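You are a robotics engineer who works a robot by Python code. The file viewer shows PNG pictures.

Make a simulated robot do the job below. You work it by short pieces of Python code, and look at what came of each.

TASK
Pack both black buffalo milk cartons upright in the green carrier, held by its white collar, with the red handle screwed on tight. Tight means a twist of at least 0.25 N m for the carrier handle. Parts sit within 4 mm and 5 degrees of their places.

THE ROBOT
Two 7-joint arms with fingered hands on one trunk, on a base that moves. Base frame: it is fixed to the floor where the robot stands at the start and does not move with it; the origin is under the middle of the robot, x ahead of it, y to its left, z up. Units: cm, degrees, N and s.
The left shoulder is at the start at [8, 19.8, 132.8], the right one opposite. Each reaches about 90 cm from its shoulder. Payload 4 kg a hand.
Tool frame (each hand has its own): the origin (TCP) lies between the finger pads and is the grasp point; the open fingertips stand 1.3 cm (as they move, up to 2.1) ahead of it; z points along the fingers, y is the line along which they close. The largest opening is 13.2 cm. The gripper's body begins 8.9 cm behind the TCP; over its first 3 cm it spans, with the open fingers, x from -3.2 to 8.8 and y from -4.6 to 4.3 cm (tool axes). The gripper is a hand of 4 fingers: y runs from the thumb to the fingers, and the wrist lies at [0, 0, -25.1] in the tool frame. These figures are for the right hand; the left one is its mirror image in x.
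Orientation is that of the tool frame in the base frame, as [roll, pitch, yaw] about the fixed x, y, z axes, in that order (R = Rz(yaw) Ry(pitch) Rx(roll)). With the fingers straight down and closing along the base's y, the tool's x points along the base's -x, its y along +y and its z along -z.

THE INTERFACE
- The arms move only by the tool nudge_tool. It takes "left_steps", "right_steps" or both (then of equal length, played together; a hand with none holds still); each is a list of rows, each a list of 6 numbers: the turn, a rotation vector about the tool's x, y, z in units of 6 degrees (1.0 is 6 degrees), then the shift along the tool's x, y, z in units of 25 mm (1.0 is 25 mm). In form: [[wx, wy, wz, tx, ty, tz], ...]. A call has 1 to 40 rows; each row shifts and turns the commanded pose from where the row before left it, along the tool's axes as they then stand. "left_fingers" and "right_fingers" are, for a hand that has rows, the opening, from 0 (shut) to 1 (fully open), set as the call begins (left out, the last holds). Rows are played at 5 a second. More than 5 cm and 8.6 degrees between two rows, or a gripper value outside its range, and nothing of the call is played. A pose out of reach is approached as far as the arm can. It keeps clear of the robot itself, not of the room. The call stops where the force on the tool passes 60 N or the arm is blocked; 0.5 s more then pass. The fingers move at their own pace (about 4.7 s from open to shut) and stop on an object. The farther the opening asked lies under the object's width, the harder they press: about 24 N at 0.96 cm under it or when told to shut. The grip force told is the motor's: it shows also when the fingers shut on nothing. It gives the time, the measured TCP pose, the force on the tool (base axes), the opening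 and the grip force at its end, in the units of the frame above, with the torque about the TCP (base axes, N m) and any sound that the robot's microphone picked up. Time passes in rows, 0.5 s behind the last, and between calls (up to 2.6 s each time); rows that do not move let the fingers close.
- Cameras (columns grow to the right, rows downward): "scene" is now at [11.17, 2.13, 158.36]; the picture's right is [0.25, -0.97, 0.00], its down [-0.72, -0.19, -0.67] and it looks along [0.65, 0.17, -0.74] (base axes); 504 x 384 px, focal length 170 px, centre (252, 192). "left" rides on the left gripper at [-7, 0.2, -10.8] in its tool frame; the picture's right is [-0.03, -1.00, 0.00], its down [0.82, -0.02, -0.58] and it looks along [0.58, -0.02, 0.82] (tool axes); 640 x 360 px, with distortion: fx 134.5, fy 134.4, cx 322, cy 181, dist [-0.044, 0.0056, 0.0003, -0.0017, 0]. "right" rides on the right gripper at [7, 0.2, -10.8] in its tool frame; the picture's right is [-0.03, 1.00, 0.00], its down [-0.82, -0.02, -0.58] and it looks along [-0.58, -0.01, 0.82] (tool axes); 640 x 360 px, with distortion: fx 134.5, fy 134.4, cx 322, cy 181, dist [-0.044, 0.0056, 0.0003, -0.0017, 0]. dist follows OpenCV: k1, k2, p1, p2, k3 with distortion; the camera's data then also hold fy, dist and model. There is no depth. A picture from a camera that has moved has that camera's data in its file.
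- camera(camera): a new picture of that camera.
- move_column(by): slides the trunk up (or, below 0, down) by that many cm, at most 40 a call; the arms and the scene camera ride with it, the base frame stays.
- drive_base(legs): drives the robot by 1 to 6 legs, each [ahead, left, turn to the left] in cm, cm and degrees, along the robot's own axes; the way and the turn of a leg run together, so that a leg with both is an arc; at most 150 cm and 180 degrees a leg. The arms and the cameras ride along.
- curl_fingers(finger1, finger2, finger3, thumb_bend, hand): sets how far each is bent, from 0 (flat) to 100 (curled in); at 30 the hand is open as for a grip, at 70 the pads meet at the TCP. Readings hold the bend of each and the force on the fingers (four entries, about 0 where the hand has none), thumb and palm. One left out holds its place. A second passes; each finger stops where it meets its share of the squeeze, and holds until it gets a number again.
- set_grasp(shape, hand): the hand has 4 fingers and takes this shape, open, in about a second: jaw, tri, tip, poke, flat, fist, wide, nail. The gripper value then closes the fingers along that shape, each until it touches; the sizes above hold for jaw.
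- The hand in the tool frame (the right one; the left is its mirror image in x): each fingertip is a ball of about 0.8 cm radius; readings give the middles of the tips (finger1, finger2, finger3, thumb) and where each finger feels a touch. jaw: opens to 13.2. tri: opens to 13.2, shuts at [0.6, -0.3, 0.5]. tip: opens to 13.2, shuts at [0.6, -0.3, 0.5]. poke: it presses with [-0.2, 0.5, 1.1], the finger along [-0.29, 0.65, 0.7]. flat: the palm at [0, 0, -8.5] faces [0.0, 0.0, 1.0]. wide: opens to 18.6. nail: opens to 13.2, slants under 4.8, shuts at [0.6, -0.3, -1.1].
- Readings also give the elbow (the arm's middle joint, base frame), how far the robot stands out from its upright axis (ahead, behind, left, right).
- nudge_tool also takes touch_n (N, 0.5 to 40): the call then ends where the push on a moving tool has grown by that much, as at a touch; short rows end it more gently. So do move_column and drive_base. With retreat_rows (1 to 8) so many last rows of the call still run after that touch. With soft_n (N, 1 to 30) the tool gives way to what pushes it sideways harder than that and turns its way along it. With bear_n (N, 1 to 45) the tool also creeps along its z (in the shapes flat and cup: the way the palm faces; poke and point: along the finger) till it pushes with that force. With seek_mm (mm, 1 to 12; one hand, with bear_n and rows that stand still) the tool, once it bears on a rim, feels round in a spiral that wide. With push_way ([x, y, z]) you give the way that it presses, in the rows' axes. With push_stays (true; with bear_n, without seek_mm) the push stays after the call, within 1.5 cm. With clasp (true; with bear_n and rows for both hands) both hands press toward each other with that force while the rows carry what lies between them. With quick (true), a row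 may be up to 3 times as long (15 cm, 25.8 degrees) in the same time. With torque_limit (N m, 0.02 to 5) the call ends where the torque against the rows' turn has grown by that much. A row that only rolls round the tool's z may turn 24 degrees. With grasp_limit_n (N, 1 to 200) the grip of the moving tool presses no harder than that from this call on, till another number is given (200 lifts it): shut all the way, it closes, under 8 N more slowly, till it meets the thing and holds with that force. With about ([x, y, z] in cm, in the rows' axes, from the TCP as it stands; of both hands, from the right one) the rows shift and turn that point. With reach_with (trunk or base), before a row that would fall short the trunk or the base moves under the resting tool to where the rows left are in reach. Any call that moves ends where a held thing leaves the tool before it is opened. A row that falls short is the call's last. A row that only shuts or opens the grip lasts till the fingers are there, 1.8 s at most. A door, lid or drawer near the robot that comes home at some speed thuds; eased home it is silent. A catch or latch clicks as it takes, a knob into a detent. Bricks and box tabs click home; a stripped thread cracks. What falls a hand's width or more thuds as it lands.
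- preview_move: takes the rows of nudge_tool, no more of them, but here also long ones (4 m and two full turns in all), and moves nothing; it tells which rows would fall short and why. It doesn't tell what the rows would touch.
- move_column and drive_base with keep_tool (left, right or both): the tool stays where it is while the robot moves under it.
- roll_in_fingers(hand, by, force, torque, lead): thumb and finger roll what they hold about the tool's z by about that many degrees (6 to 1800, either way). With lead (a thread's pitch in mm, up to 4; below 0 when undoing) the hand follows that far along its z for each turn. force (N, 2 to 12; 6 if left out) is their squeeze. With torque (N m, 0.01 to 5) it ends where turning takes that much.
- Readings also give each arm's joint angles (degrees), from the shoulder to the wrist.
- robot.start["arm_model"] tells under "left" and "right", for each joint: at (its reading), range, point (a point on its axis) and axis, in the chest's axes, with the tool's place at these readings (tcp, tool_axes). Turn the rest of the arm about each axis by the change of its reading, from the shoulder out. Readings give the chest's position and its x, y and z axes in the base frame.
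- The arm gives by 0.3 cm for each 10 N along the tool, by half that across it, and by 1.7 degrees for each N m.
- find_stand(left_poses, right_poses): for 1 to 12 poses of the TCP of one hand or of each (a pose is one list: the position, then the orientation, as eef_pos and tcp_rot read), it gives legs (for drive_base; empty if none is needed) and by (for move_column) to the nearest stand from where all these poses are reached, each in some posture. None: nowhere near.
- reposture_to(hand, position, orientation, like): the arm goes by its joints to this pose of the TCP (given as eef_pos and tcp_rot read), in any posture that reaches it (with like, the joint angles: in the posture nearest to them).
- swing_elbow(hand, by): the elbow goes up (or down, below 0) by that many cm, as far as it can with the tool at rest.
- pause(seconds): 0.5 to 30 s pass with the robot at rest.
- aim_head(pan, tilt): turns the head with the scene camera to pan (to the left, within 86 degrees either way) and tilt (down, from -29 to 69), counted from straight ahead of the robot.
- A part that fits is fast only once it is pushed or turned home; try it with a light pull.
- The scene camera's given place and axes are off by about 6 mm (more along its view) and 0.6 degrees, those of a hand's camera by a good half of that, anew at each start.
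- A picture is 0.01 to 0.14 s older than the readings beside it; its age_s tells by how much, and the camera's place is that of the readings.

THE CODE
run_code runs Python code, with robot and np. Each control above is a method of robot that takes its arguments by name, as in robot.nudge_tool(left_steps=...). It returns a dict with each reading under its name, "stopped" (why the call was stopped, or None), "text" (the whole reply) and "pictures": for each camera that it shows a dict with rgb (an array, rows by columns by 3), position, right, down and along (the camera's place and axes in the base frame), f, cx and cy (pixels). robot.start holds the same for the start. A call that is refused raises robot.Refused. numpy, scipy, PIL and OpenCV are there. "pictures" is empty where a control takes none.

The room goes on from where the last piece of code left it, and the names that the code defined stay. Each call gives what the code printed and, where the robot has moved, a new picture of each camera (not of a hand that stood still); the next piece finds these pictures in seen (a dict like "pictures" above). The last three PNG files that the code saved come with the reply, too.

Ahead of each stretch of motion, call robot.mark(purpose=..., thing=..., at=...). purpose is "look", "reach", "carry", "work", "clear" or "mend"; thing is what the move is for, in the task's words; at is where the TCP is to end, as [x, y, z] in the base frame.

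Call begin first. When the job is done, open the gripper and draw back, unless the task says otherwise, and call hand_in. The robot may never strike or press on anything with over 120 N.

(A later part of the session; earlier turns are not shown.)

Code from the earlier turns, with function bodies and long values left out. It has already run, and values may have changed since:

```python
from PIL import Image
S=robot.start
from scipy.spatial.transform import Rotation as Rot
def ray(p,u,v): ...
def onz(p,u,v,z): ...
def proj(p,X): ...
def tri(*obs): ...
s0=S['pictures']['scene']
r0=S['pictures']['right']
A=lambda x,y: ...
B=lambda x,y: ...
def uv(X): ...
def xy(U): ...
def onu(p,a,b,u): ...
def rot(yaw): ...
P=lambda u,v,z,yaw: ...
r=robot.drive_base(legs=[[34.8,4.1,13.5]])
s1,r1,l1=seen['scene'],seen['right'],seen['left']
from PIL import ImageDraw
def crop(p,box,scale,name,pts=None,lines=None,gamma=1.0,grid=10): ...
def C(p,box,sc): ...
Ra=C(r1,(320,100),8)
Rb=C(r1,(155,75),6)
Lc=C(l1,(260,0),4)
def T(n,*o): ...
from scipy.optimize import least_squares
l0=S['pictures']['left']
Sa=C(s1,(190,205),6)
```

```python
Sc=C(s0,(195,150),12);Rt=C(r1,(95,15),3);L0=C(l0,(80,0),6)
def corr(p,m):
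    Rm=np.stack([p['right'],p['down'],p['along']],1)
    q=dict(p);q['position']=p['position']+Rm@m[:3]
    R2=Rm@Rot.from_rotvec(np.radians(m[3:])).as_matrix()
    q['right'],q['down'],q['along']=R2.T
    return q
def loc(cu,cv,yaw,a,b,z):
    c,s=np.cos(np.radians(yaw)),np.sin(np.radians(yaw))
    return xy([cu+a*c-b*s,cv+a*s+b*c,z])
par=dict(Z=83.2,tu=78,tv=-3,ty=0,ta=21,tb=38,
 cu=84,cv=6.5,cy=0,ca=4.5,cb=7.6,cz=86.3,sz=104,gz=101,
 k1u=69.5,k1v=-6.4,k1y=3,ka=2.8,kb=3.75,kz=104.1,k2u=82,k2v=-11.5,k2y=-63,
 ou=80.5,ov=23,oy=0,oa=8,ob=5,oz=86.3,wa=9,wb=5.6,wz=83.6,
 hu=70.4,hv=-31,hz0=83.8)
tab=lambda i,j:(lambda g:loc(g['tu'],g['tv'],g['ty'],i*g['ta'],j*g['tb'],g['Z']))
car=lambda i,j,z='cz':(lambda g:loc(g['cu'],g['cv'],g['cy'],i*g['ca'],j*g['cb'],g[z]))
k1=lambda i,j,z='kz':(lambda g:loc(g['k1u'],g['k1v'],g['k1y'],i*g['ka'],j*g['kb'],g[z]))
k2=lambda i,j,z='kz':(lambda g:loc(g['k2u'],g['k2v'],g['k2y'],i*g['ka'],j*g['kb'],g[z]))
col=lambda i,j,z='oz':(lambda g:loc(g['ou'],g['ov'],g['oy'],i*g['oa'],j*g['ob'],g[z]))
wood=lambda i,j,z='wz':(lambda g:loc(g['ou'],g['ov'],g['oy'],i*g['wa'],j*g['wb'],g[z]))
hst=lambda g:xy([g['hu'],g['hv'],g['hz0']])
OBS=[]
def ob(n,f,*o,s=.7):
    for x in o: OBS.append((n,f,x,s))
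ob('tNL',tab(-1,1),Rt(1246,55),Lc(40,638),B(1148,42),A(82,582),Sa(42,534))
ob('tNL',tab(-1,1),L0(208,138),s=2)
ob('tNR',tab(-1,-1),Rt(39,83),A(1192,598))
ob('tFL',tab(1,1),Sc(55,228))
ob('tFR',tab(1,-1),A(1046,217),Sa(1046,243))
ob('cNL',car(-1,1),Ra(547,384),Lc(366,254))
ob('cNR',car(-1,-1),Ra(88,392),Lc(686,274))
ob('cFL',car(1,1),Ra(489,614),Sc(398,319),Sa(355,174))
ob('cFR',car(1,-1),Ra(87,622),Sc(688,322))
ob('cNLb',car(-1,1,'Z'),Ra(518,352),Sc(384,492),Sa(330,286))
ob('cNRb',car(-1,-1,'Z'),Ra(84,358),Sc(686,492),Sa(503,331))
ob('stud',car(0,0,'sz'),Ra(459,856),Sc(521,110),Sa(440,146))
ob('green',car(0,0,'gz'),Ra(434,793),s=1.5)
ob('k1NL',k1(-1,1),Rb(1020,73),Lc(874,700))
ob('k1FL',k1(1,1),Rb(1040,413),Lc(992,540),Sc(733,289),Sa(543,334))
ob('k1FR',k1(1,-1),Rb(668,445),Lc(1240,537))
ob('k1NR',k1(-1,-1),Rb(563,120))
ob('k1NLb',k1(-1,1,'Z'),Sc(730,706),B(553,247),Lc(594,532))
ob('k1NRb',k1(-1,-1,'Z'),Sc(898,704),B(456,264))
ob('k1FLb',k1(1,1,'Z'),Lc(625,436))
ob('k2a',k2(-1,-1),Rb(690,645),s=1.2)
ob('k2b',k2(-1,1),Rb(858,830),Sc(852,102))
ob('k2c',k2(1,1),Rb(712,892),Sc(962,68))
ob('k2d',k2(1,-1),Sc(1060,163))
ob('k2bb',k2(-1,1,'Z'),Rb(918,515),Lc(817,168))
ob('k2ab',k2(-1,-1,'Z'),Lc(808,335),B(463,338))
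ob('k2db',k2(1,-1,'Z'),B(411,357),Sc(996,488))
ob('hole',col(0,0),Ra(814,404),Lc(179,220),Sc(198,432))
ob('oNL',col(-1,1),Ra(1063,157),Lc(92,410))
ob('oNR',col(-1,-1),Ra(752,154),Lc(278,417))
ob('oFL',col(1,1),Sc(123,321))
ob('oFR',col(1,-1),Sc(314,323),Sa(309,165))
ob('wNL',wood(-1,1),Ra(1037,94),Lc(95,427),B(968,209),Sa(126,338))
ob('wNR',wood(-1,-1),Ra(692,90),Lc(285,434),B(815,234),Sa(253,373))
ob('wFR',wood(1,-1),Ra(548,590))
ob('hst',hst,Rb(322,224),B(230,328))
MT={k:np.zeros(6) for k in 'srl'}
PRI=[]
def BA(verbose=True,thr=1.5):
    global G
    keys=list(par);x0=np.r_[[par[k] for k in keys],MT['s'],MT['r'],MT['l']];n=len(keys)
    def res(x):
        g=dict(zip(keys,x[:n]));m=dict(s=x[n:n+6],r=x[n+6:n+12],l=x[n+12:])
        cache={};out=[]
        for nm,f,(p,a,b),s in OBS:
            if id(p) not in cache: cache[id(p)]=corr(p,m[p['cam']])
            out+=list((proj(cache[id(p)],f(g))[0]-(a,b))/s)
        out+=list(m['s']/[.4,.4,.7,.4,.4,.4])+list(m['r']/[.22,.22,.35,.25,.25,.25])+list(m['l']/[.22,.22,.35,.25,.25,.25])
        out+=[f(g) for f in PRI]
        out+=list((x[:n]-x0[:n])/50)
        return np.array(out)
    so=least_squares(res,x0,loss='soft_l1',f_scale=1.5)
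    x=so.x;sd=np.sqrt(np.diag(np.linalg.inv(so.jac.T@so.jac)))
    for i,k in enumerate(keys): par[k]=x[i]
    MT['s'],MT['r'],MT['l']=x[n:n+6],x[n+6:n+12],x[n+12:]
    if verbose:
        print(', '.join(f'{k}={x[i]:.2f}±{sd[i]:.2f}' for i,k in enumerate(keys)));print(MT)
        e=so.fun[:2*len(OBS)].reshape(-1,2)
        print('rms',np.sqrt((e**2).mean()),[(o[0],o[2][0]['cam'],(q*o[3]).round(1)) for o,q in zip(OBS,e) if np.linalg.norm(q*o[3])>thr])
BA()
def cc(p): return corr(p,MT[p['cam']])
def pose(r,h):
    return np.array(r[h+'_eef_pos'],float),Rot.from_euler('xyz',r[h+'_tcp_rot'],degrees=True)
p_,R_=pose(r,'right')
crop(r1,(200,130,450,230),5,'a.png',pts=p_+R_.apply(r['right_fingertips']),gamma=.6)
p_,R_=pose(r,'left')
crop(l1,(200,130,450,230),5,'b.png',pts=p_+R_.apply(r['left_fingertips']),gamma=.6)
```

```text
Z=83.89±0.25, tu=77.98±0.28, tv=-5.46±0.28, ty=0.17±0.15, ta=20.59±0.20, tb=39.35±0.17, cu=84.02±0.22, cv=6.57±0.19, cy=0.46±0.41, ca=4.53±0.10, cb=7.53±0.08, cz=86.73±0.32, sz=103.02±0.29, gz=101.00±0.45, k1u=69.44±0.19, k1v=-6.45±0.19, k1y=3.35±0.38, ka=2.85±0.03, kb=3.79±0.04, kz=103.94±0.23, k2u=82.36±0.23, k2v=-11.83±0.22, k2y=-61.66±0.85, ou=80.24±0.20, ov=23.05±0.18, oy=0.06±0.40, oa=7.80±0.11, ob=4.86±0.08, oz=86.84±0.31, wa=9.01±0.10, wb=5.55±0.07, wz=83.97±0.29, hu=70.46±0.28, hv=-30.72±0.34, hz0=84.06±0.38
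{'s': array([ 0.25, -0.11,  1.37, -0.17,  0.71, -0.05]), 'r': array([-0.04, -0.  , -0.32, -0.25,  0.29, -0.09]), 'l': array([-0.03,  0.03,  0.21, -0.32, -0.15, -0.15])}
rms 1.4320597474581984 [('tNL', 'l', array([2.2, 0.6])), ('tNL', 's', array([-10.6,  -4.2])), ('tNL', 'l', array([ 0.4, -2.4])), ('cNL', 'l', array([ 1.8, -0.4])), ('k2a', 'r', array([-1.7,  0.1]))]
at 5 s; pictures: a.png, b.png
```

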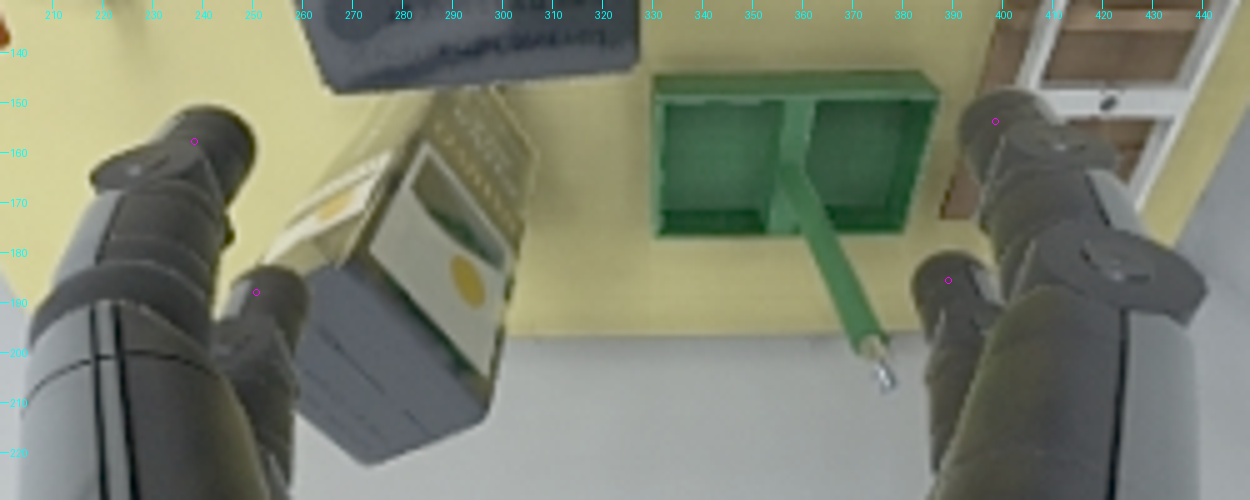

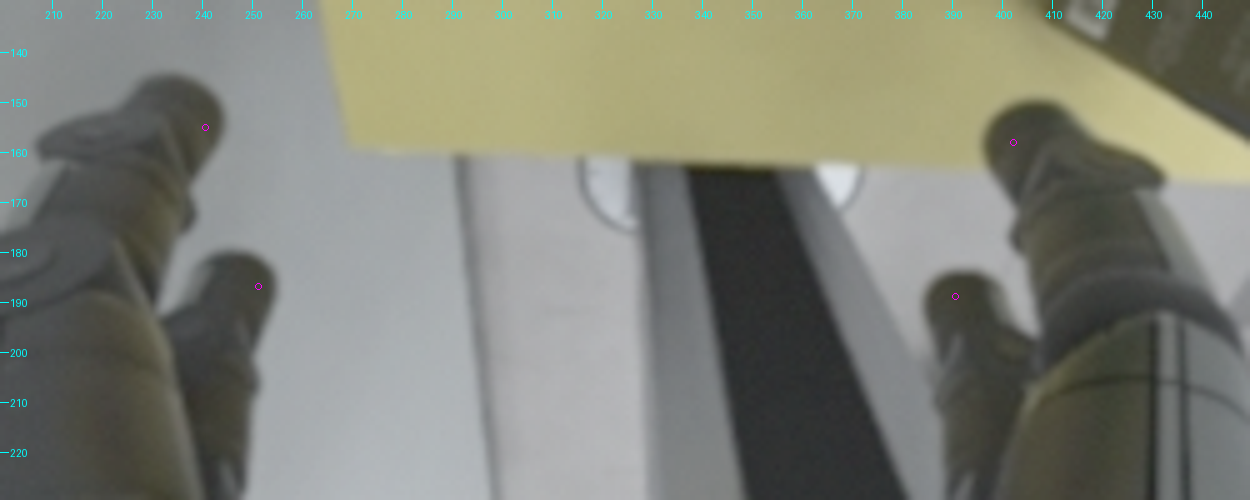

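```python
OBS[:]=[o for o in OBS if not(o[0]=='tNL' and o[2][0] is s1)]
Fr=C(r1,(200,130),5);Fl=C(l1,(200,130),5)
for h,p,F,pts in (('right',r1,Fr,[(209,152),(270,302),(1005,134),(951,288)]),('left',l1,Fl,[(173,121),(236,289),(1035,146),(965,309)])):
    p_,R_=pose(r,h);X=p_+R_.apply(r[h+'_fingertips']);q=proj(p,X)
    for t in pts:
        o=F(*t);i=np.argmin(np.linalg.norm(q-o[1:],axis=1))
        ob('tip',(lambda X:(lambda g:X))(X[i].copy()),o,s=1.2)
BA()
AM=S['arm_model']
def fk(h,q):
    m=AM[h];p=np.array(m['tcp'],float);R=np.array(m['tool_axes']).T
    for i in range(6,-1,-1):
        Ri=Rot.from_rotvec(np.array(m['axis'][i])/np.linalg.norm(m['axis'][i])*np.radians(q[i]-m['at'][i])).as_matrix()
        p=Ri@(p-m['point'][i])+m['point'][i];R=Ri@R
    return p,R
def DOWN(yaw): return Rot.from_euler('xyz',[180,0,180+13.6+yaw],degrees=True)
def ik(h,P,R,q0):
    Cx=np.array(last['chest axes']).T;pc=Cx.T@(P-last['chest position']);Rc=Cx.T@R.as_matrix()
    lo,hi=np.array(AM[h]['range']).T;q0=np.clip(q0,lo+.01,hi-.01)
    def f(q):
        p,Rq=fk(h,q);return np.r_[p-pc,Rot.from_matrix(Rq@Rc.T).as_rotvec()*57/2,(q-q0)*.002]
    s=least_squares(f,q0,bounds=(lo,hi));return s.x,np.linalg.norm(s.fun[:6])
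last=r
q=np.array(r['right_joint angles'])
for U,y in [([69.4,-6.4,101],3),([84,10.5,106],90),([84,10.5,106],-90),([82.4,-11.8,101],118),([82.4,-11.8,101],-62),([70.5,-31,90],90),([70.5,-31,90],0),([84,6.5,112],0)]:
    print(U,y,ik('right',xy(U),DOWN(y),q))
```

```text
Z=83.39±0.12, tu=77.94±0.20, tv=-5.72±0.18, ty=0.10±0.14, ta=20.70±0.19, tb=39.59±0.16, cu=83.98±0.14, cv=6.35±0.09, cy=0.49±0.40, ca=4.54±0.10, cb=7.55±0.08, cz=86.25±0.24, sz=102.63±0.20, gz=100.60±0.40, k1u=69.37±0.07, k1v=-6.70±0.08, k1y=3.31±0.38, ka=2.87±0.03, kb=3.81±0.03, kz=103.50±0.10, k2u=82.36±0.12, k2v=-12.10±0.11, k2y=-61.66±0.84, ou=80.16±0.11, ov=22.86±0.10, oy=0.06±0.39, oa=7.80±0.10, ob=4.87±0.08, oz=86.42±0.22, wa=9.02±0.10, wb=5.55±0.07, wz=83.54±0.19, hu=70.33±0.20, hv=-31.00±0.28, hz0=83.67±0.32
{'s': array([ 0.37,  0.08,  1.37, -0.27,  0.79, -0.14]), 'r': array([-0.25, -0.23, -0.09, -0.16,  0.24, -0.08]), 'l': array([ 0.13, -0.12,  0.63, -0.24, -0.05, -0.2 ])}
rms 0.5841021630203241 [('tNL', 'l', array([1.5, 0.6])), ('tNL', 'r', array([ 1.1, -1. ])), ('tNL', 'l', array([-0.5, -2.7])), ('cNL', 'l', array([ 1.9, -0.3])), ('k2a', 'r', array([-1.6,  0. ]))]
[69.4, -6.4, 101] 3 (array([-25.98, -43.15,  73.1 ,  83.23, 118.97, 149.02,  52.31]), np.float64(0.0010624169620479416))
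[84, 10.5, 106] 90 (array([-35.81,  11.96,  63.73,  31.9 , 127.93, 137.36, -15.88]), np.float64(0.0015604588527790638))
[84, 10.5, 106] -90 (array([-35.82,  22.56,  31.55,  63.87, 106.22, 163.4 , 142.41]), np.float64(0.003595670181265585))
[82.4, -11.8, 101] 118 (array([-10.69, -24.19,  86.55,  41.15, 132.94, 130.07, -64.01]), np.float64(0.001435559584671103))
[82.4, -11.8, 101] -62 (array([-10.67, -11.51,  55.95,  70.55, 115.11, 153.61,  98.13]), np.float64(0.0016643383533555083))
[70.5, -31, 90] 90 (array([ 23.03, -46.52,  76.27,  61.44, 143.92, 111.12, -58.78]), np.float64(0.0019851402951675304))
[70.5, -31, 90] 0 (array([ 23.06, -41.65,  66.42,  70.05, 141.14, 116.4 ,  28.41]), np.float64(0.0013490708514563297))
[84, 6.5, 112] 0 (array([-31.99,   9.4 ,  68.92,  39.69, 106.16, 163.47,  48.52]), np.float64(0.001167006820010582))
at 5 s; pictures: none, as the robot has not moved
```

```python
from scipy.interpolate import PchipInterpolator
def yawof(R):
    v=(R*DOWN(0).inv()).as_rotvec(degrees=True);return v
def st(r=None,hs=('left','right')):
    r=r or last
    print('stopped:',r['stopped'],'t',r['time_s'],[ (k,r[k]) for k in r if 'sound' in k or 'heard' in k])
    for h in hs:
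        p,R=pose(r,h);z=uv(R.apply([0,0,1]));y=uv(R.apply([0,1,0]))
        print(h,uv(p),'yaw %.1f'%np.degrees(np.arctan2(-y[0],y[1])),'tilt',np.degrees(z[:2]),'F',uv(r[h+'_ft_force']),'M',uv(r[h+'_moment']),'w',r[h+'_grip_width'],'g',r[h+'_gripper_force'],'ff',r[h+'_finger forces'],'q',r[h+'_joint angles'])
def cur(h):
    p,R=pose(last,h);y=uv(R.apply([0,1,0]))
    return np.r_[uv(p),np.degrees(np.arctan2(-y[0],y[1]))]
def curve(h,wps,v,w):
    W=np.array([cur(h)]+[np.array(x,float) for x in wps])
    W[0,3]+=360*round((W[1,3]-W[0,3])/360)
    d=np.diff(W,axis=0);c=np.maximum(np.maximum(np.linalg.norm(d[:,:3],axis=1)/v,abs(d[:,3])/w),1e-3)
    s=np.r_[0,np.cumsum(c)]
    return PchipInterpolator(s/s[-1],W),s[-1]
def torows(p,R,poses):
    rows=[]
    for P,Q in poses:
        rows.append([float(x) for x in np.r_[(R.inv()*Q).as_rotvec(degrees=True)/6,R.inv().apply(P-p)/2.5]]);p,R=P,Q
    return rows
def plan(v=3.0,w=8.0,level=True,**hands):
    cs={h:curve(h,wp,v,w) for h,wp in hands.items()}
    n=max(2,int(np.ceil(max(c[1] for c in cs.values()))))
    while True:
        t=np.arange(1,n+1)/n;e=.5*t+.5*(3*t**2-2*t**3);out={};ok=True
        for h,(f,_) in cs.items():
            p,R=pose(last,h);E=(R*DOWN(f(0)[3]).inv()).as_rotvec()
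            rows=torows(p,R,[(xy(f(s)[:3]),Rot.from_rotvec(E*((1-s) if level else 1))*DOWN(f(s)[3])) for s in e])
            a=np.array(rows)
            if np.linalg.norm(a[:,:3],axis=1).max()*6>min(8.5,w*1.3) or np.linalg.norm(a[:,3:],axis=1).max()*2.5>min(4.9,v*1.3): ok=False
            out[h+'_steps']=rows
        if ok: return out
        n+=1
def go(steps,**kw):
    global last
    last=robot.nudge_tool(**steps,**kw);st(hs=[k[:-6] for k in steps]);return last
def mark(purpose,thing,U): robot.mark(purpose=purpose,thing=thing,at=[float(x) for x in xy(U[:3])])
pl=plan(right=[[69.8,-6.6,105.5,3.3],[69.37,-6.7,100.0,3.3]],left=[[80.2,28,102,0]],v=2.5)
print(len(pl['right_steps']),robot.preview_move(**pl)['text'])
mark('reach','black buffalo milk carton',[69.37,-6.7,100])
go(pl,right_fingers=0.85,left_fingers=0.92)
```

```text
7 every row is in reach
left fingertips at the last pose, as now bent (base frame): [[71.2, 53.6, 101.6], [67.7, 52.7, 101.6], [71.2, 38.3, 101.6], [74.7, 39.2, 101.6]]
right fingertips at the last pose, as now bent (base frame): [[64.9, 16.4, 99.5], [68.4, 17.5, 99.5], [72.7, 3.3, 99.5], [69.2, 2.3, 99.5]]
stopped: None t 7.5 []
right [69.24 -6.45 99.99] yaw 3.3 tilt [-0.1  -0.01] F [0.67 1.07 0.2 ] M [ 0.03 -0.01 -0.01] w 10.94 g 0.1 ff [0.0, 0.0, 0.0, 0.1, 0.0, 0.0] q [-25.8, -45.6, 76.1, 80.1, 123.5, 143.5, 56.2]
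left [ 80.24  27.99 102.08] yaw -0.1 tilt [-0.1 -0.1] F [ 0.05  0.19 -0.3 ] M [ 0.01 -0.02 -0.02] w 11.98 g 0.1 ff [0.0, 0.0, 0.0, 0.0, 0.0, 0.0] q [11.6, -27.1, 83.5, 52.4, 126.4, 139.7, -155.8]
at 7 s; pictures: scene, right, left
```

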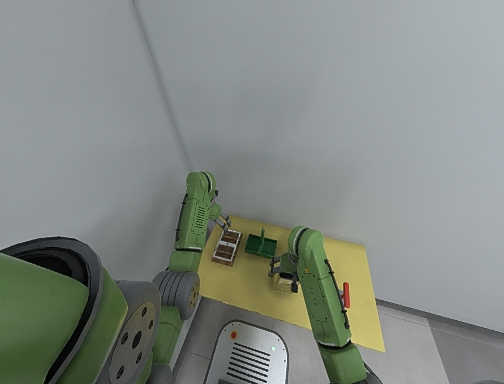

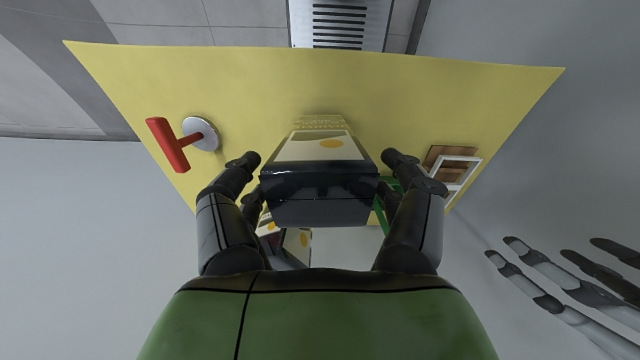

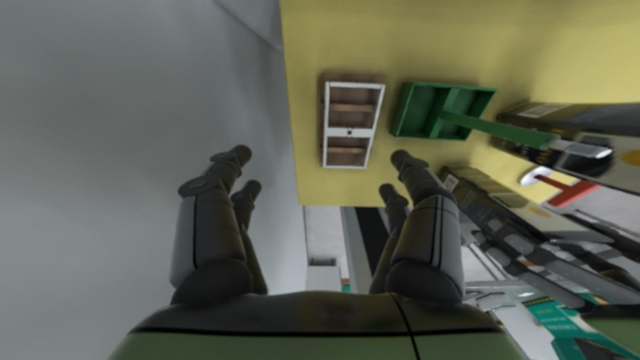

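```python
def grab():
    for k,p in seen.items(): p['cam']=k[0]
    return seen.get('scene'),seen.get('right'),seen.get('left')
s2,r2,l2=grab()
def rect(f,z):
    c=[f(i,j,z)(par) for i,j in ((-1,-1),(-1,1),(1,1),(1,-1))];return [(c[i],c[(i+1)%4]) for i in range(4)]
def model():
    return rect(car,'cz')+rect(car,'Z')+[(car(0,0)(par),car(0,0,'sz')(par))]+rect(col,'oz')+rect(wood,'wz')
crop(cc(r2),(230,100,410,240),6,'a.png',lines=rect(k1,'kz')+rect(k1,'Z'),gamma=.6)
crop(cc(l2),(305,60,505,180),7,'b.png',gamma=.7)
crop(cc(l2),(460,90,620,220),7,'c.png',gamma=.7,pts=[car(0,0,'sz')(par),car(0,0,'gz')(par)])
```

```text
at 7 s; pictures: a.png, b.png, c.png
```

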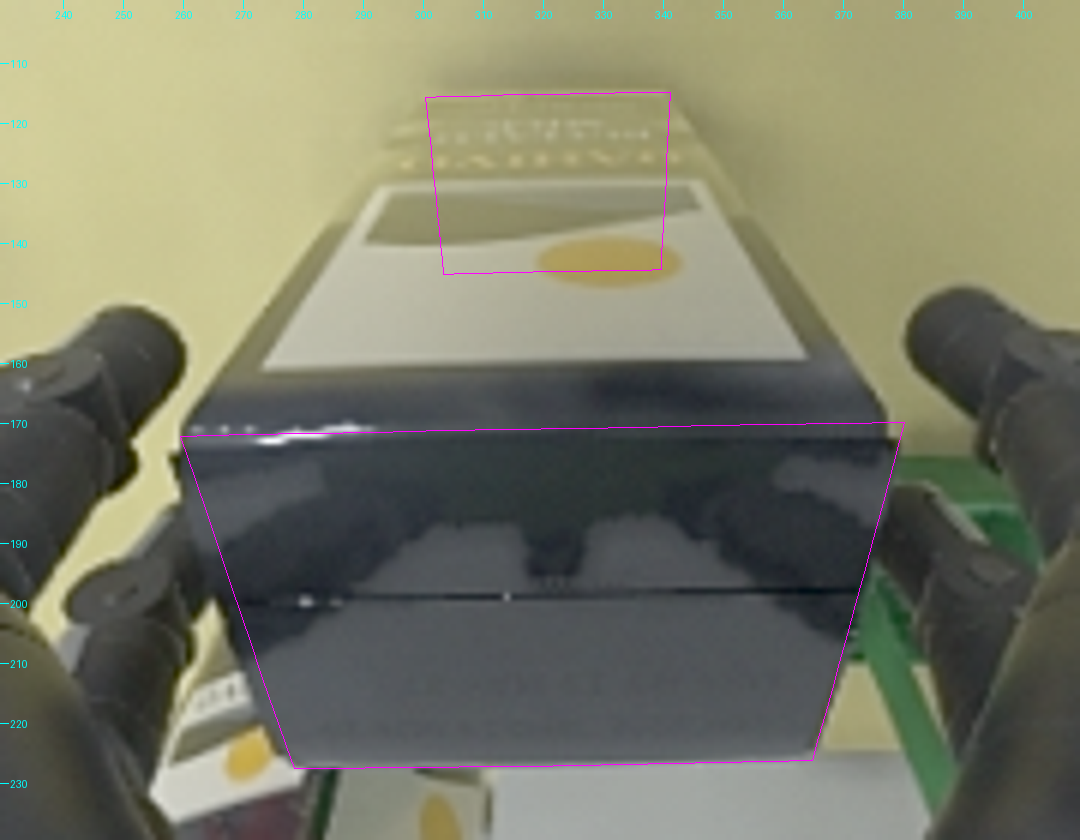

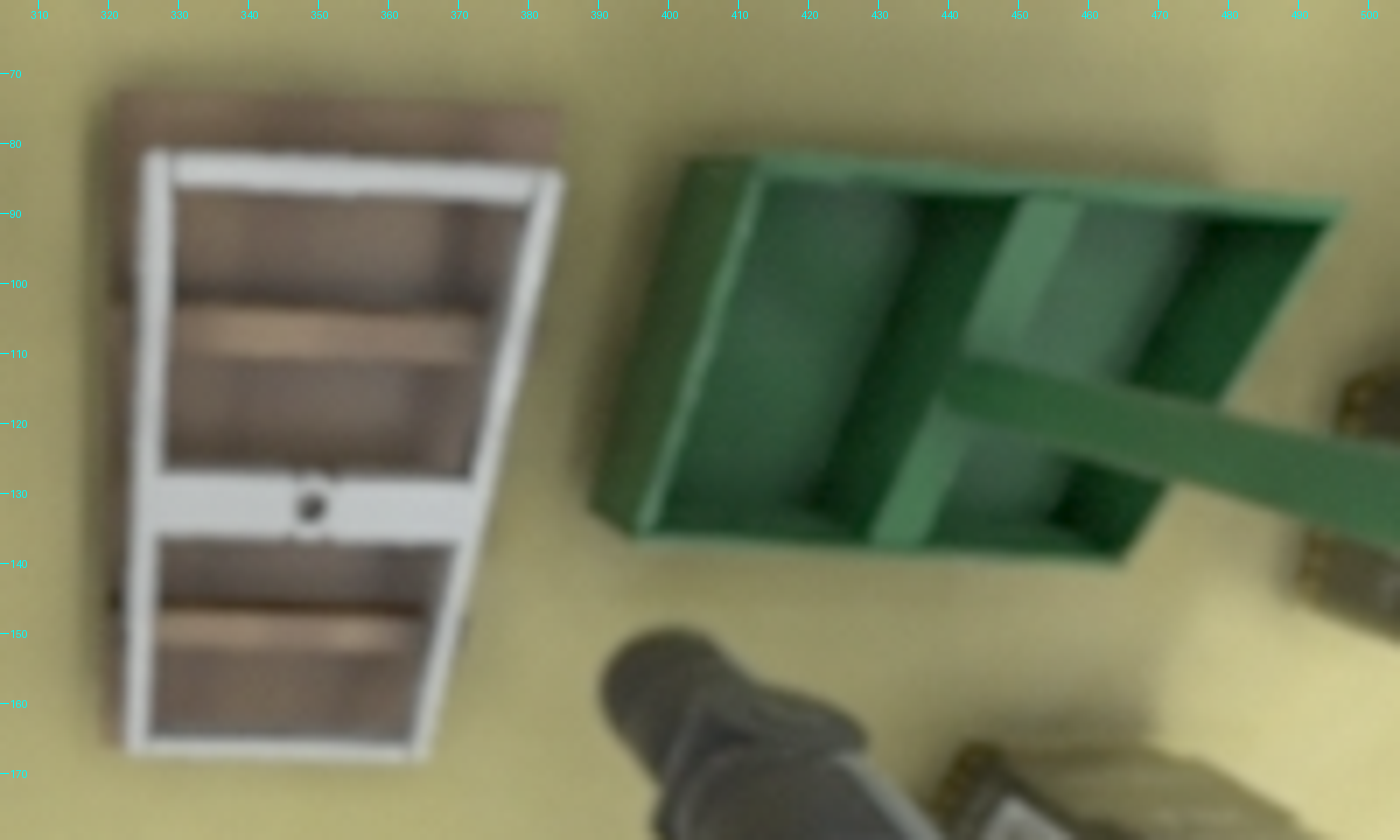

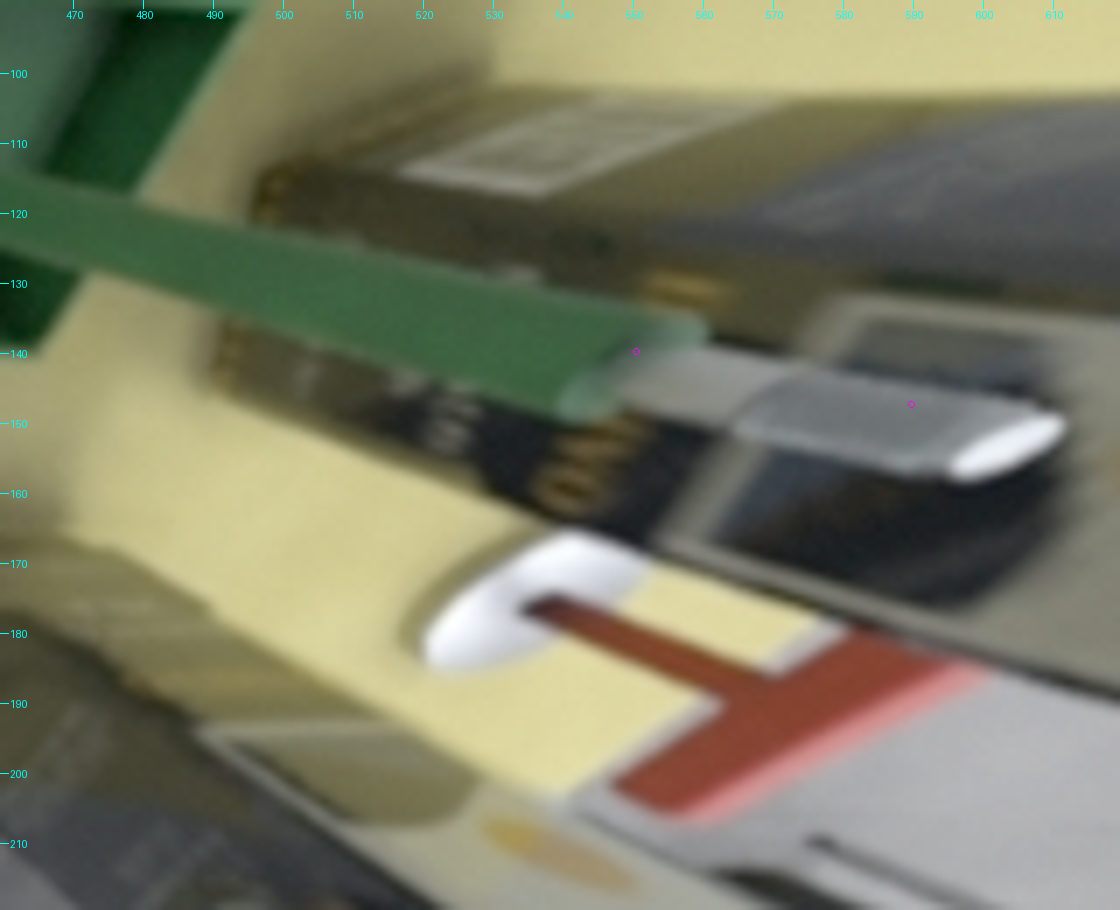

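```python
Lb=C(l2,(305,60),7);Ld=C(l2,(460,90),7);R2=C(r2,(230,100),6)
ob('cFL',car(1,1),Lb(752,152));ob('cFR',car(1,-1),Lb(1353,203));ob('cNL',car(-1,1),Lb(632,543));ob('cNR',car(-1,-1),Lb(1128,569))
ob('cFLb',car(1,1,'Z'),Lb(688,158));ob('cNLb',car(-1,1,'Z'),Lb(586,513))
ob('stud',car(0,0,'sz'),Ld(1007,447));ob('green',car(0,0,'gz'),Ld(635,367))
ob('hole',col(0,0),Lb(312,507))
ob('oFL',col(1,1),Lb(144,151));ob('oFR',col(1,-1),Lb(567,172));ob('oNL',col(-1,1),Lb(126,757));ob('oNR',col(-1,-1),Lb(430,759))
ob('wFL',wood(1,1),Lb(116,89));ob('wFR',wood(1,-1),Lb(567,108))
ob('k2bb',k2(-1,1,'Z'),Ld(260,168),s=1.2);ob('k2ab',k2(-1,-1,'Z'),Ld(208,388),s=1.2)
ob('k1',k1(-1,1),R2(889,424));ob('k1',k1(-1,-1),R2(178,436));ob('k1',k1(1,1),R2(812,761));ob('k1',k1(1,-1),R2(288,770))
par.update(dw=.8,ia=4.15,ib=7.15)
inn=lambda i,j,k:(lambda g:loc(g['cu'],g['cv'],g['cy'],i*g['ia'],j*g[k],g['cz']))
ob('d1',inn(1,1,'dw'),Lb(1022,195));ob('d2',inn(1,-1,'dw'),Lb(1085,201));ob('d3',inn(-1,1,'dw'),Lb(868,543),Ra(346,401));ob('d4',inn(-1,-1,'dw'),Lb(922,546),Ra(294,402))
ob('i1',inn(1,1,'ib'),Lb(765,178));ob('i2',inn(1,-1,'ib'),Lb(1326,223));ob('i3',inn(-1,1,'ib'),Lb(651,532),Ra(531,398))
BA()
mark('reach','black buffalo milk carton',[69.37,-6.75,100])
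pl=plan(right=[[par['k1u'],par['k1v'],100,par['k1y']]]);pl['right_steps']+=[[0]*6]*8
go(pl,right_fingers=0.45,grasp_limit_n=20)
print(last['text'])
```

```text
Z=83.46±0.11, tu=77.89±0.19, tv=-5.77±0.16, ty=0.08±0.13, ta=20.69±0.19, tb=39.55±0.14, cu=83.79±0.07, cv=6.25±0.07, cy=0.04±0.24, ca=4.46±0.04, cb=7.48±0.05, cz=86.62±0.11, sz=103.25±0.08, gz=100.68±0.09, k1u=69.36±0.06, k1v=-6.72±0.06, k1y=3.35±0.30, ka=2.87±0.02, kb=3.80±0.03, kz=103.51±0.08, k2u=82.33±0.11, k2v=-12.10±0.10, k2y=-61.56±0.79, ou=80.05±0.07, ov=22.73±0.07, oy=-0.10±0.25, oa=7.69±0.05, ob=4.80±0.05, oz=86.66±0.14, wa=8.98±0.05, wb=5.52±0.06, wz=83.71±0.16, hu=70.28±0.19, hv=-30.98±0.28, hz0=83.73±0.31, dw=0.81±0.06, ia=4.06±0.04, ib=7.05±0.08
{'s': array([ 0.38,  0.07,  1.3 , -0.27,  0.81, -0.12]), 'r': array([-0.21, -0.23, -0.15, -0.16,  0.18, -0.07]), 'l': array([ 0.14, -0.17,  0.63, -0.36, -0.03, -0.16])}
rms 0.6422932024815344 [('tNL', 'l', array([1.5, 0.7])), ('tNL', 'l', array([-1.6, -3.2])), ('cNL', 'l', array([ 2.8, -0.5])), ('stud', 'r', array([1.2, 1.6])), ('k2a', 'r', array([-1.7, -0. ]))]
stopped: None t 9.5 []
right [ 69.3   -6.63 100.1 ] yaw 3.4 tilt [0.19 0.21] F [-0.79  2.25  1.6 ] M [-0.02  0.07 -0.02] w 7.24 g 20.1 ff [18.1, 18.2, 19.0, 0.1, 15.3, 0.0] q [-25.3, -45.9, 75.9, 80.7, 123.7, 143.1, 56.1]
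time_s: 9.5
left_eef_pos: [71.4, 45.98, 102.16]
left_tcp_rot: [-179.9, -0.1, -166.5]
left_ft_force: [-0.4, 0.4, 0.2]
left_mean force: [0.13, -0.04, 0.1]
left_moment: [0.0, 0.02, 0.01]
left_grip_width: 11.98
left_gripper_force: 0.1
left_shape: jaw
left_bend: [34.0, 34.0, 34.0, 34.0]
left_finger forces: [0.0, 0.0, 0.0, 0.2, 0.0, 0.0]
left_fingertips: [[-1.75, 6.76, 0.66], [1.82, 6.8, 0.6], [1.81, -6.8, 0.55], [-1.79, -6.86, 0.52]]
left_joint angles: [11.5, -27.1, 83.5, 52.3, 126.3, 139.7, -155.7]
left_elbow: [44.17, 33.07, 120.94]
right_eef_pos: [68.92, 9.85, 100.1]
right_tcp_rot: [179.8, 0.2, -163.0]
right_ft_force: [-1.3, 2.0, 1.6]
right_mean force: [-0.05, 1.66, 0.36]
right_moment: [-0.04, 0.06, -0.02]
right_grip_width: 7.24
right_gripper_force: 20.1
right_shape: jaw
right_bend: [47.0, 47.0, 48.0, 48.0]
right_finger forces: [18.1, 18.2, 19.0, 0.1, 15.3, 0.0]
right_fingertips: [[1.8, 4.67, 0.54], [-1.8, 4.57, 0.45], [-1.77, -4.43, 0.45], [1.73, -4.33, 0.47]]
right_touch: [[1.77, 4.1, 0.53], [-1.87, 4.14, 0.54], [-1.76, -3.9, 0.43], [1.73, -3.87, 0.45]]
right_joint angles: [-25.3, -45.9, 75.9, 80.7, 123.7, 143.1, 56.1]
right_elbow: [45.67, -9.33, 117.97]
right joints allow a turn about the tool's z of: [130.0, -240.0]
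trunk travel left (down, up): [-83.5, 0.5]
robot x, y, heading: [33.83, 8.21, 14.1]
stands out: [55.3, 27.5, 35.4, 32.4]
chest position: [33.82, 8.64, 142.21]
chest axes: [[0.9705, 0.2412, -0.0015], [-0.2412, 0.9705, -0.0007], [0.0012, 0.0011, 1.0]]
head pan, tilt: [14.6, 47.8]
at 10 s; pictures: scene, right
```

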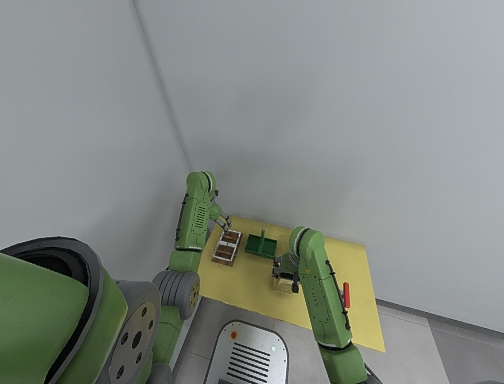

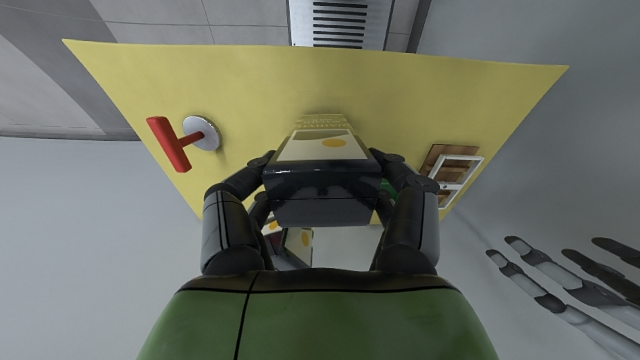

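```python
s3,r3,_=grab();g1=last
pl=plan(right=[[69.3,-6.2,103.5,5],[70.3,2,105.2,45],[75.5,11.2,105.2,84],[81,11.7,105,90],[83.8,10.45,104.3,90]],v=2.5,w=7)
print(len(pl['right_steps']),robot.preview_move(**pl)['text'])
mark('carry','black buffalo milk carton',[83.8,10.2,100.4])
go(pl)
```

```text
20 every row is in reach
right fingertips at the last pose, as now bent (base frame): [[75.0, 26.8, 103.7], [74.2, 30.3, 103.7], [83.0, 32.4, 103.7], [83.8, 28.9, 103.7]]
stopped: None t 14.7 []
right [ 83.94  10.16 104.24] yaw 89.6 tilt [ 0.1 -0. ] F [ 0.24  0.15 -9.2 ] M [-0.01 -0.02  0.03] w 7.27 g 19.5 ff [17.8, 17.8, 19.2, 0.1, 16.3, 0.0] q [-35.7, 9.3, 67.8, 27.2, 132.0, 131.2, -11.5]
at 15 s; pictures: scene, right
```

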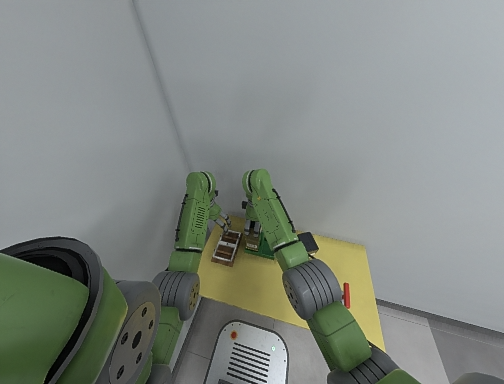

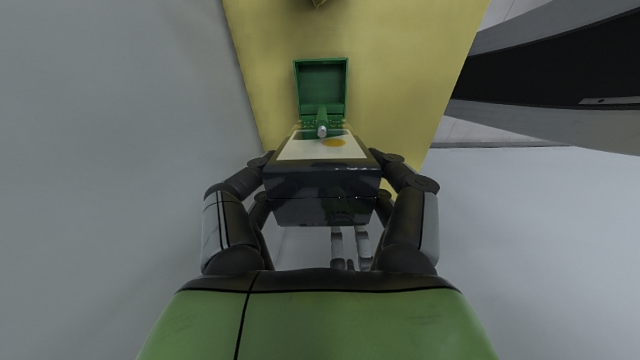

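```python
s4,r4,_=grab()
def snap(c):
    p=robot.camera(camera=c)['pictures'][c];p['cam']=c[0];return p
l4=snap('left')
def moved(X,h,a,b):
    p0,R0=pose(a,h);p1,R1=pose(b,h);return p1+(R1*R0.inv()).apply(np.array(X)-p0)
L=[tuple(moved(e,'right',g1,last)) for e in rect(k1,'Z')+rect(k1,'kz')]
print([uv(e[0]) for e in L])
crop(cc(r4),(270,45,370,155),9,'a.png',lines=L[:4]+rect(car,'cz'),gamma=.6,pts=[car(0,0,'sz')(par),car(0,0,'gz')(par)])
crop(cc(r4),(270,45,370,155),9,'b.png',gamma=.6)
crop(cc(l4),(375,60,525,170),8,'c.png',lines=L[:4],gamma=.6)
```

```text
[array([87.9 ,  7.25, 87.63]), array([80.3 ,  7.31, 87.59]), array([80.34, 13.04, 87.57]), array([87.95, 12.98, 87.61]), array([ 87.8 ,   7.32, 107.68]), array([ 80.19,   7.38, 107.64]), array([ 80.24,  13.11, 107.62]), array([ 87.84,  13.05, 107.66])]
at 15 s; pictures: a.png, b.png, c.png
```

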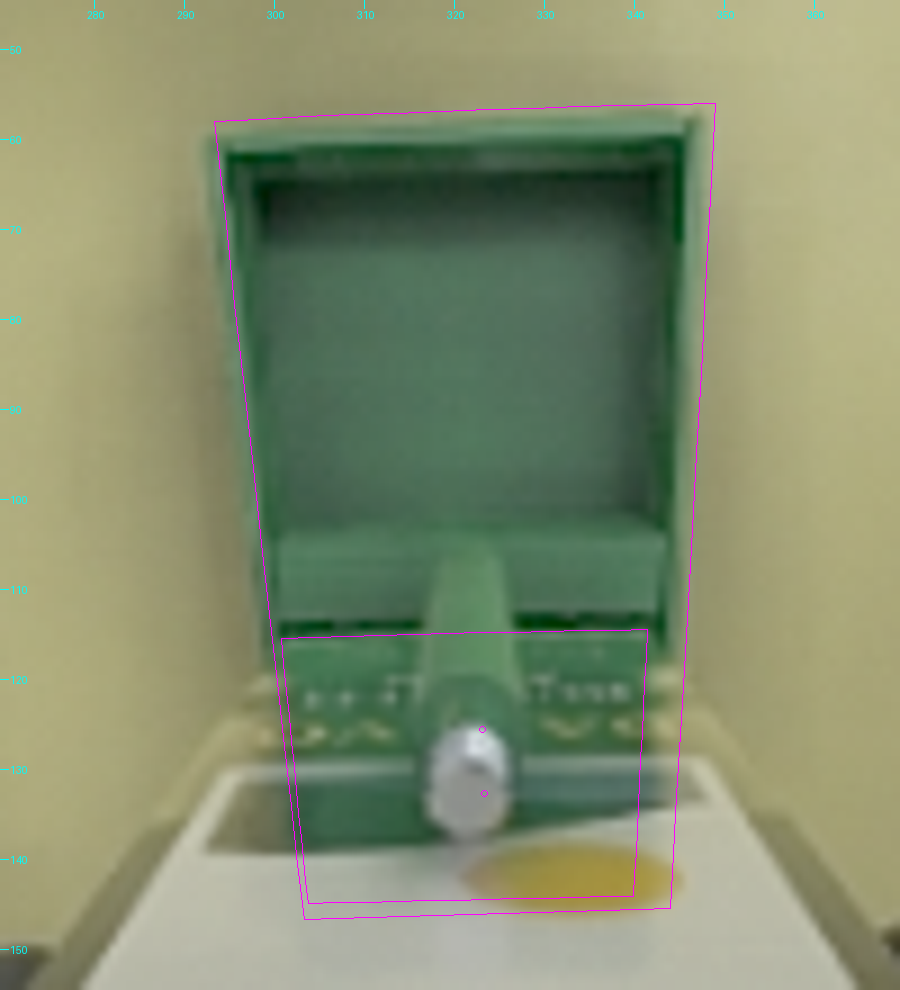

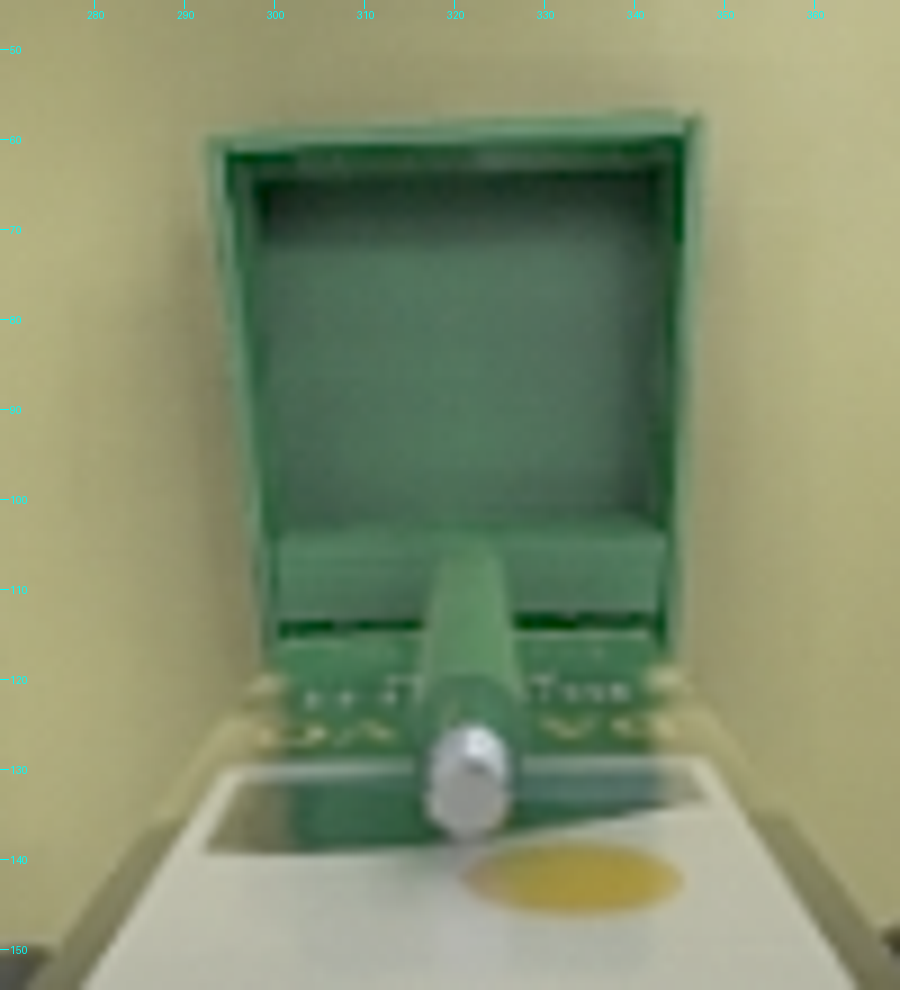

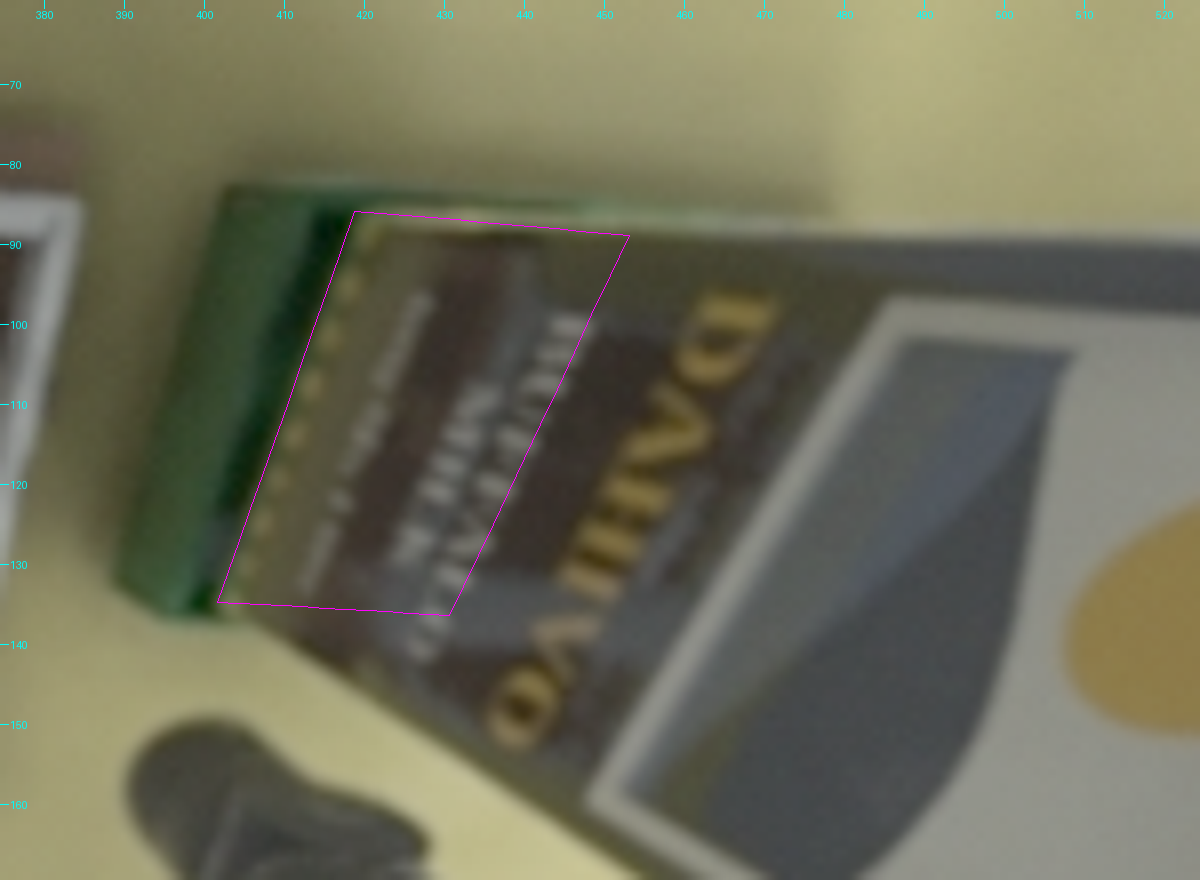

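```python
R4=C(r4,(270,45),9)
ob('cFR',car(1,-1),R4(207,133));ob('cNR',car(-1,-1),R4(704,115))
ob('i2',inn(1,-1,'ib'),R4(223,151));ob('i4',inn(-1,-1,'ib'),R4(685,135))
ob('d1',inn(1,1,'dw'),R4(277,623));ob('d3',inn(-1,1,'dw'),R4(660,611));ob('d2',inn(1,-1,'dw'),R4(271,533));ob('d4',inn(-1,-1,'dw'),R4(666,520))
ob('stud',car(0,0,'sz'),R4(468,802));ob('green',car(0,0,'gz'),R4(467,728))
BA()
c=cur('right')
pl=plan(right=[[c[0]-.1,c[1]+.1,103.5,90],[c[0]-.1,c[1]+.1,100.0,90]],v=.5)
go(pl,touch_n=8)
```

```text
Z=83.45±0.11, tu=77.96±0.19, tv=-5.65±0.14, ty=0.09±0.13, ta=20.70±0.19, tb=39.54±0.14, cu=83.86±0.04, cv=6.34±0.04, cy=0.13±0.21, ca=4.45±0.03, cb=7.43±0.04, cz=86.62±0.10, sz=103.23±0.08, gz=100.66±0.09, k1u=69.42±0.04, k1v=-6.65±0.05, k1y=3.32±0.30, ka=2.87±0.02, kb=3.80±0.03, kz=103.49±0.08, k2u=82.41±0.09, k2v=-12.03±0.09, k2y=-61.58±0.78, ou=80.11±0.05, ov=22.79±0.06, oy=-0.06±0.25, oa=7.68±0.05, ob=4.79±0.05, oz=86.69±0.14, wa=8.98±0.05, wb=5.51±0.06, wz=83.75±0.16, hu=70.34±0.18, hv=-30.89±0.27, hz0=83.72±0.31, dw=0.83±0.04, ia=4.07±0.03, ib=7.06±0.05
{'s': array([ 0.38,  0.07,  1.39, -0.24,  0.76, -0.13]), 'r': array([-0.14, -0.21, -0.11, -0.19,  0.21, -0.04]), 'l': array([ 0.13, -0.18,  0.62, -0.29, -0.06, -0.28])}
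rms 0.6573321378296564 [('tNL', 'r', array([ 1.1, -1.1])), ('tNL', 'l', array([-1.5, -3.3])), ('cNL', 'l', array([ 3.1, -0.6])), ('stud', 'r', array([1.2, 1.6])), ('k2a', 'r', array([-1.6,  0.1])), ('tip', 'r', array([-1.6, -0.6])), ('tip', 'r', array([-1.6, -0.3]))]
stopped: stopped in row 9 (right hand): the force on the tool changed by as much as was asked; the commanded pose now lies on the row's line, as far along as the tool got t 17.4 []
right [ 83.78  10.29 100.48] yaw 90.1 tilt [ 0.  -0.1] F [ 1.43  0.37 -8.2 ] M [-0.   -0.01 -0.01] w 7.27 g 19.5 ff [17.8, 17.7, 19.5, 0.1, 16.8, 0.0] q [-36.0, 9.2, 61.8, 29.7, 135.5, 125.6, -8.1]
at 17 s; pictures: scene, right
```

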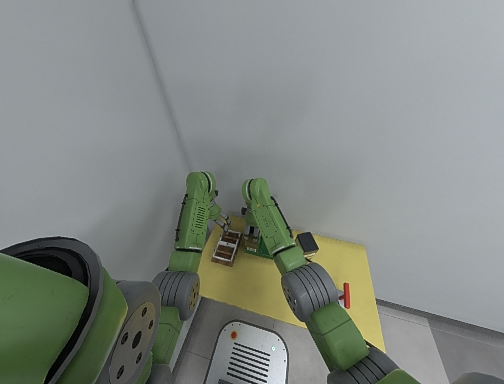

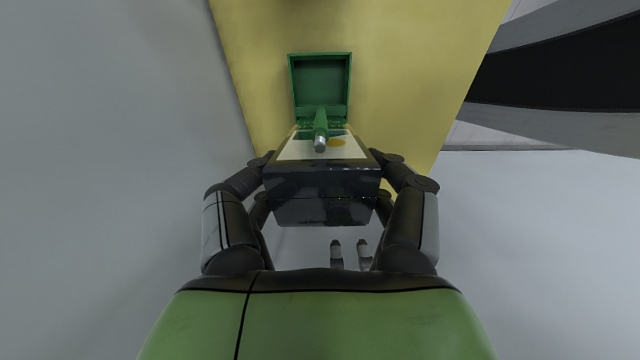

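```python
s5,r5,_=grab()
c=cur('right')
mark('clear','black buffalo milk carton',[c[0],c[1],107])
go(dict(right_steps=[[0]*6]),right_fingers=.85)
assert last['right_grip_width']>10
K=[par['k2u'],par['k2v']];ky=par['k2y']+180
pl=plan(right=[[c[0],c[1],105.8,90],[83.6,5,108.5,96],[82.6,-7.5,108.5,113],K+[105.8,ky],K+[100.1,ky]],v=2.8)
mark('reach','black buffalo milk carton',K+[100.1])
go(pl)
```

```text
stopped: None t 19.0 []
right [ 83.75  10.32 100.47] yaw 90.1 tilt [ 0.1 -0.1] F [-1.36 -0.08  0.5 ] M [ 0.01 -0.02 -0.01] w 11.22 g 0.0 ff [0.0, 0.0, 0.1, 0.0, 0.1, 0.0] q [-35.9, 9.4, 61.6, 29.7, 135.7, 125.4, -8.0]
stopped: None t 22.0 []
right [ 82.79 -12.13 103.39] yaw 119.3 tilt [6.73 3.08] F [-3.   -1.33 43.7 ] M [ 1.75 -3.05  0.15] w 11.73 g 9.2 ff [0.0, 0.0, 22.2, 0.1, 21.4, 0.0] q [-8.7, -28.6, 86.6, 51.4, 135.9, 128.6, -65.7]
at 22 s; pictures: scene, right, left
```

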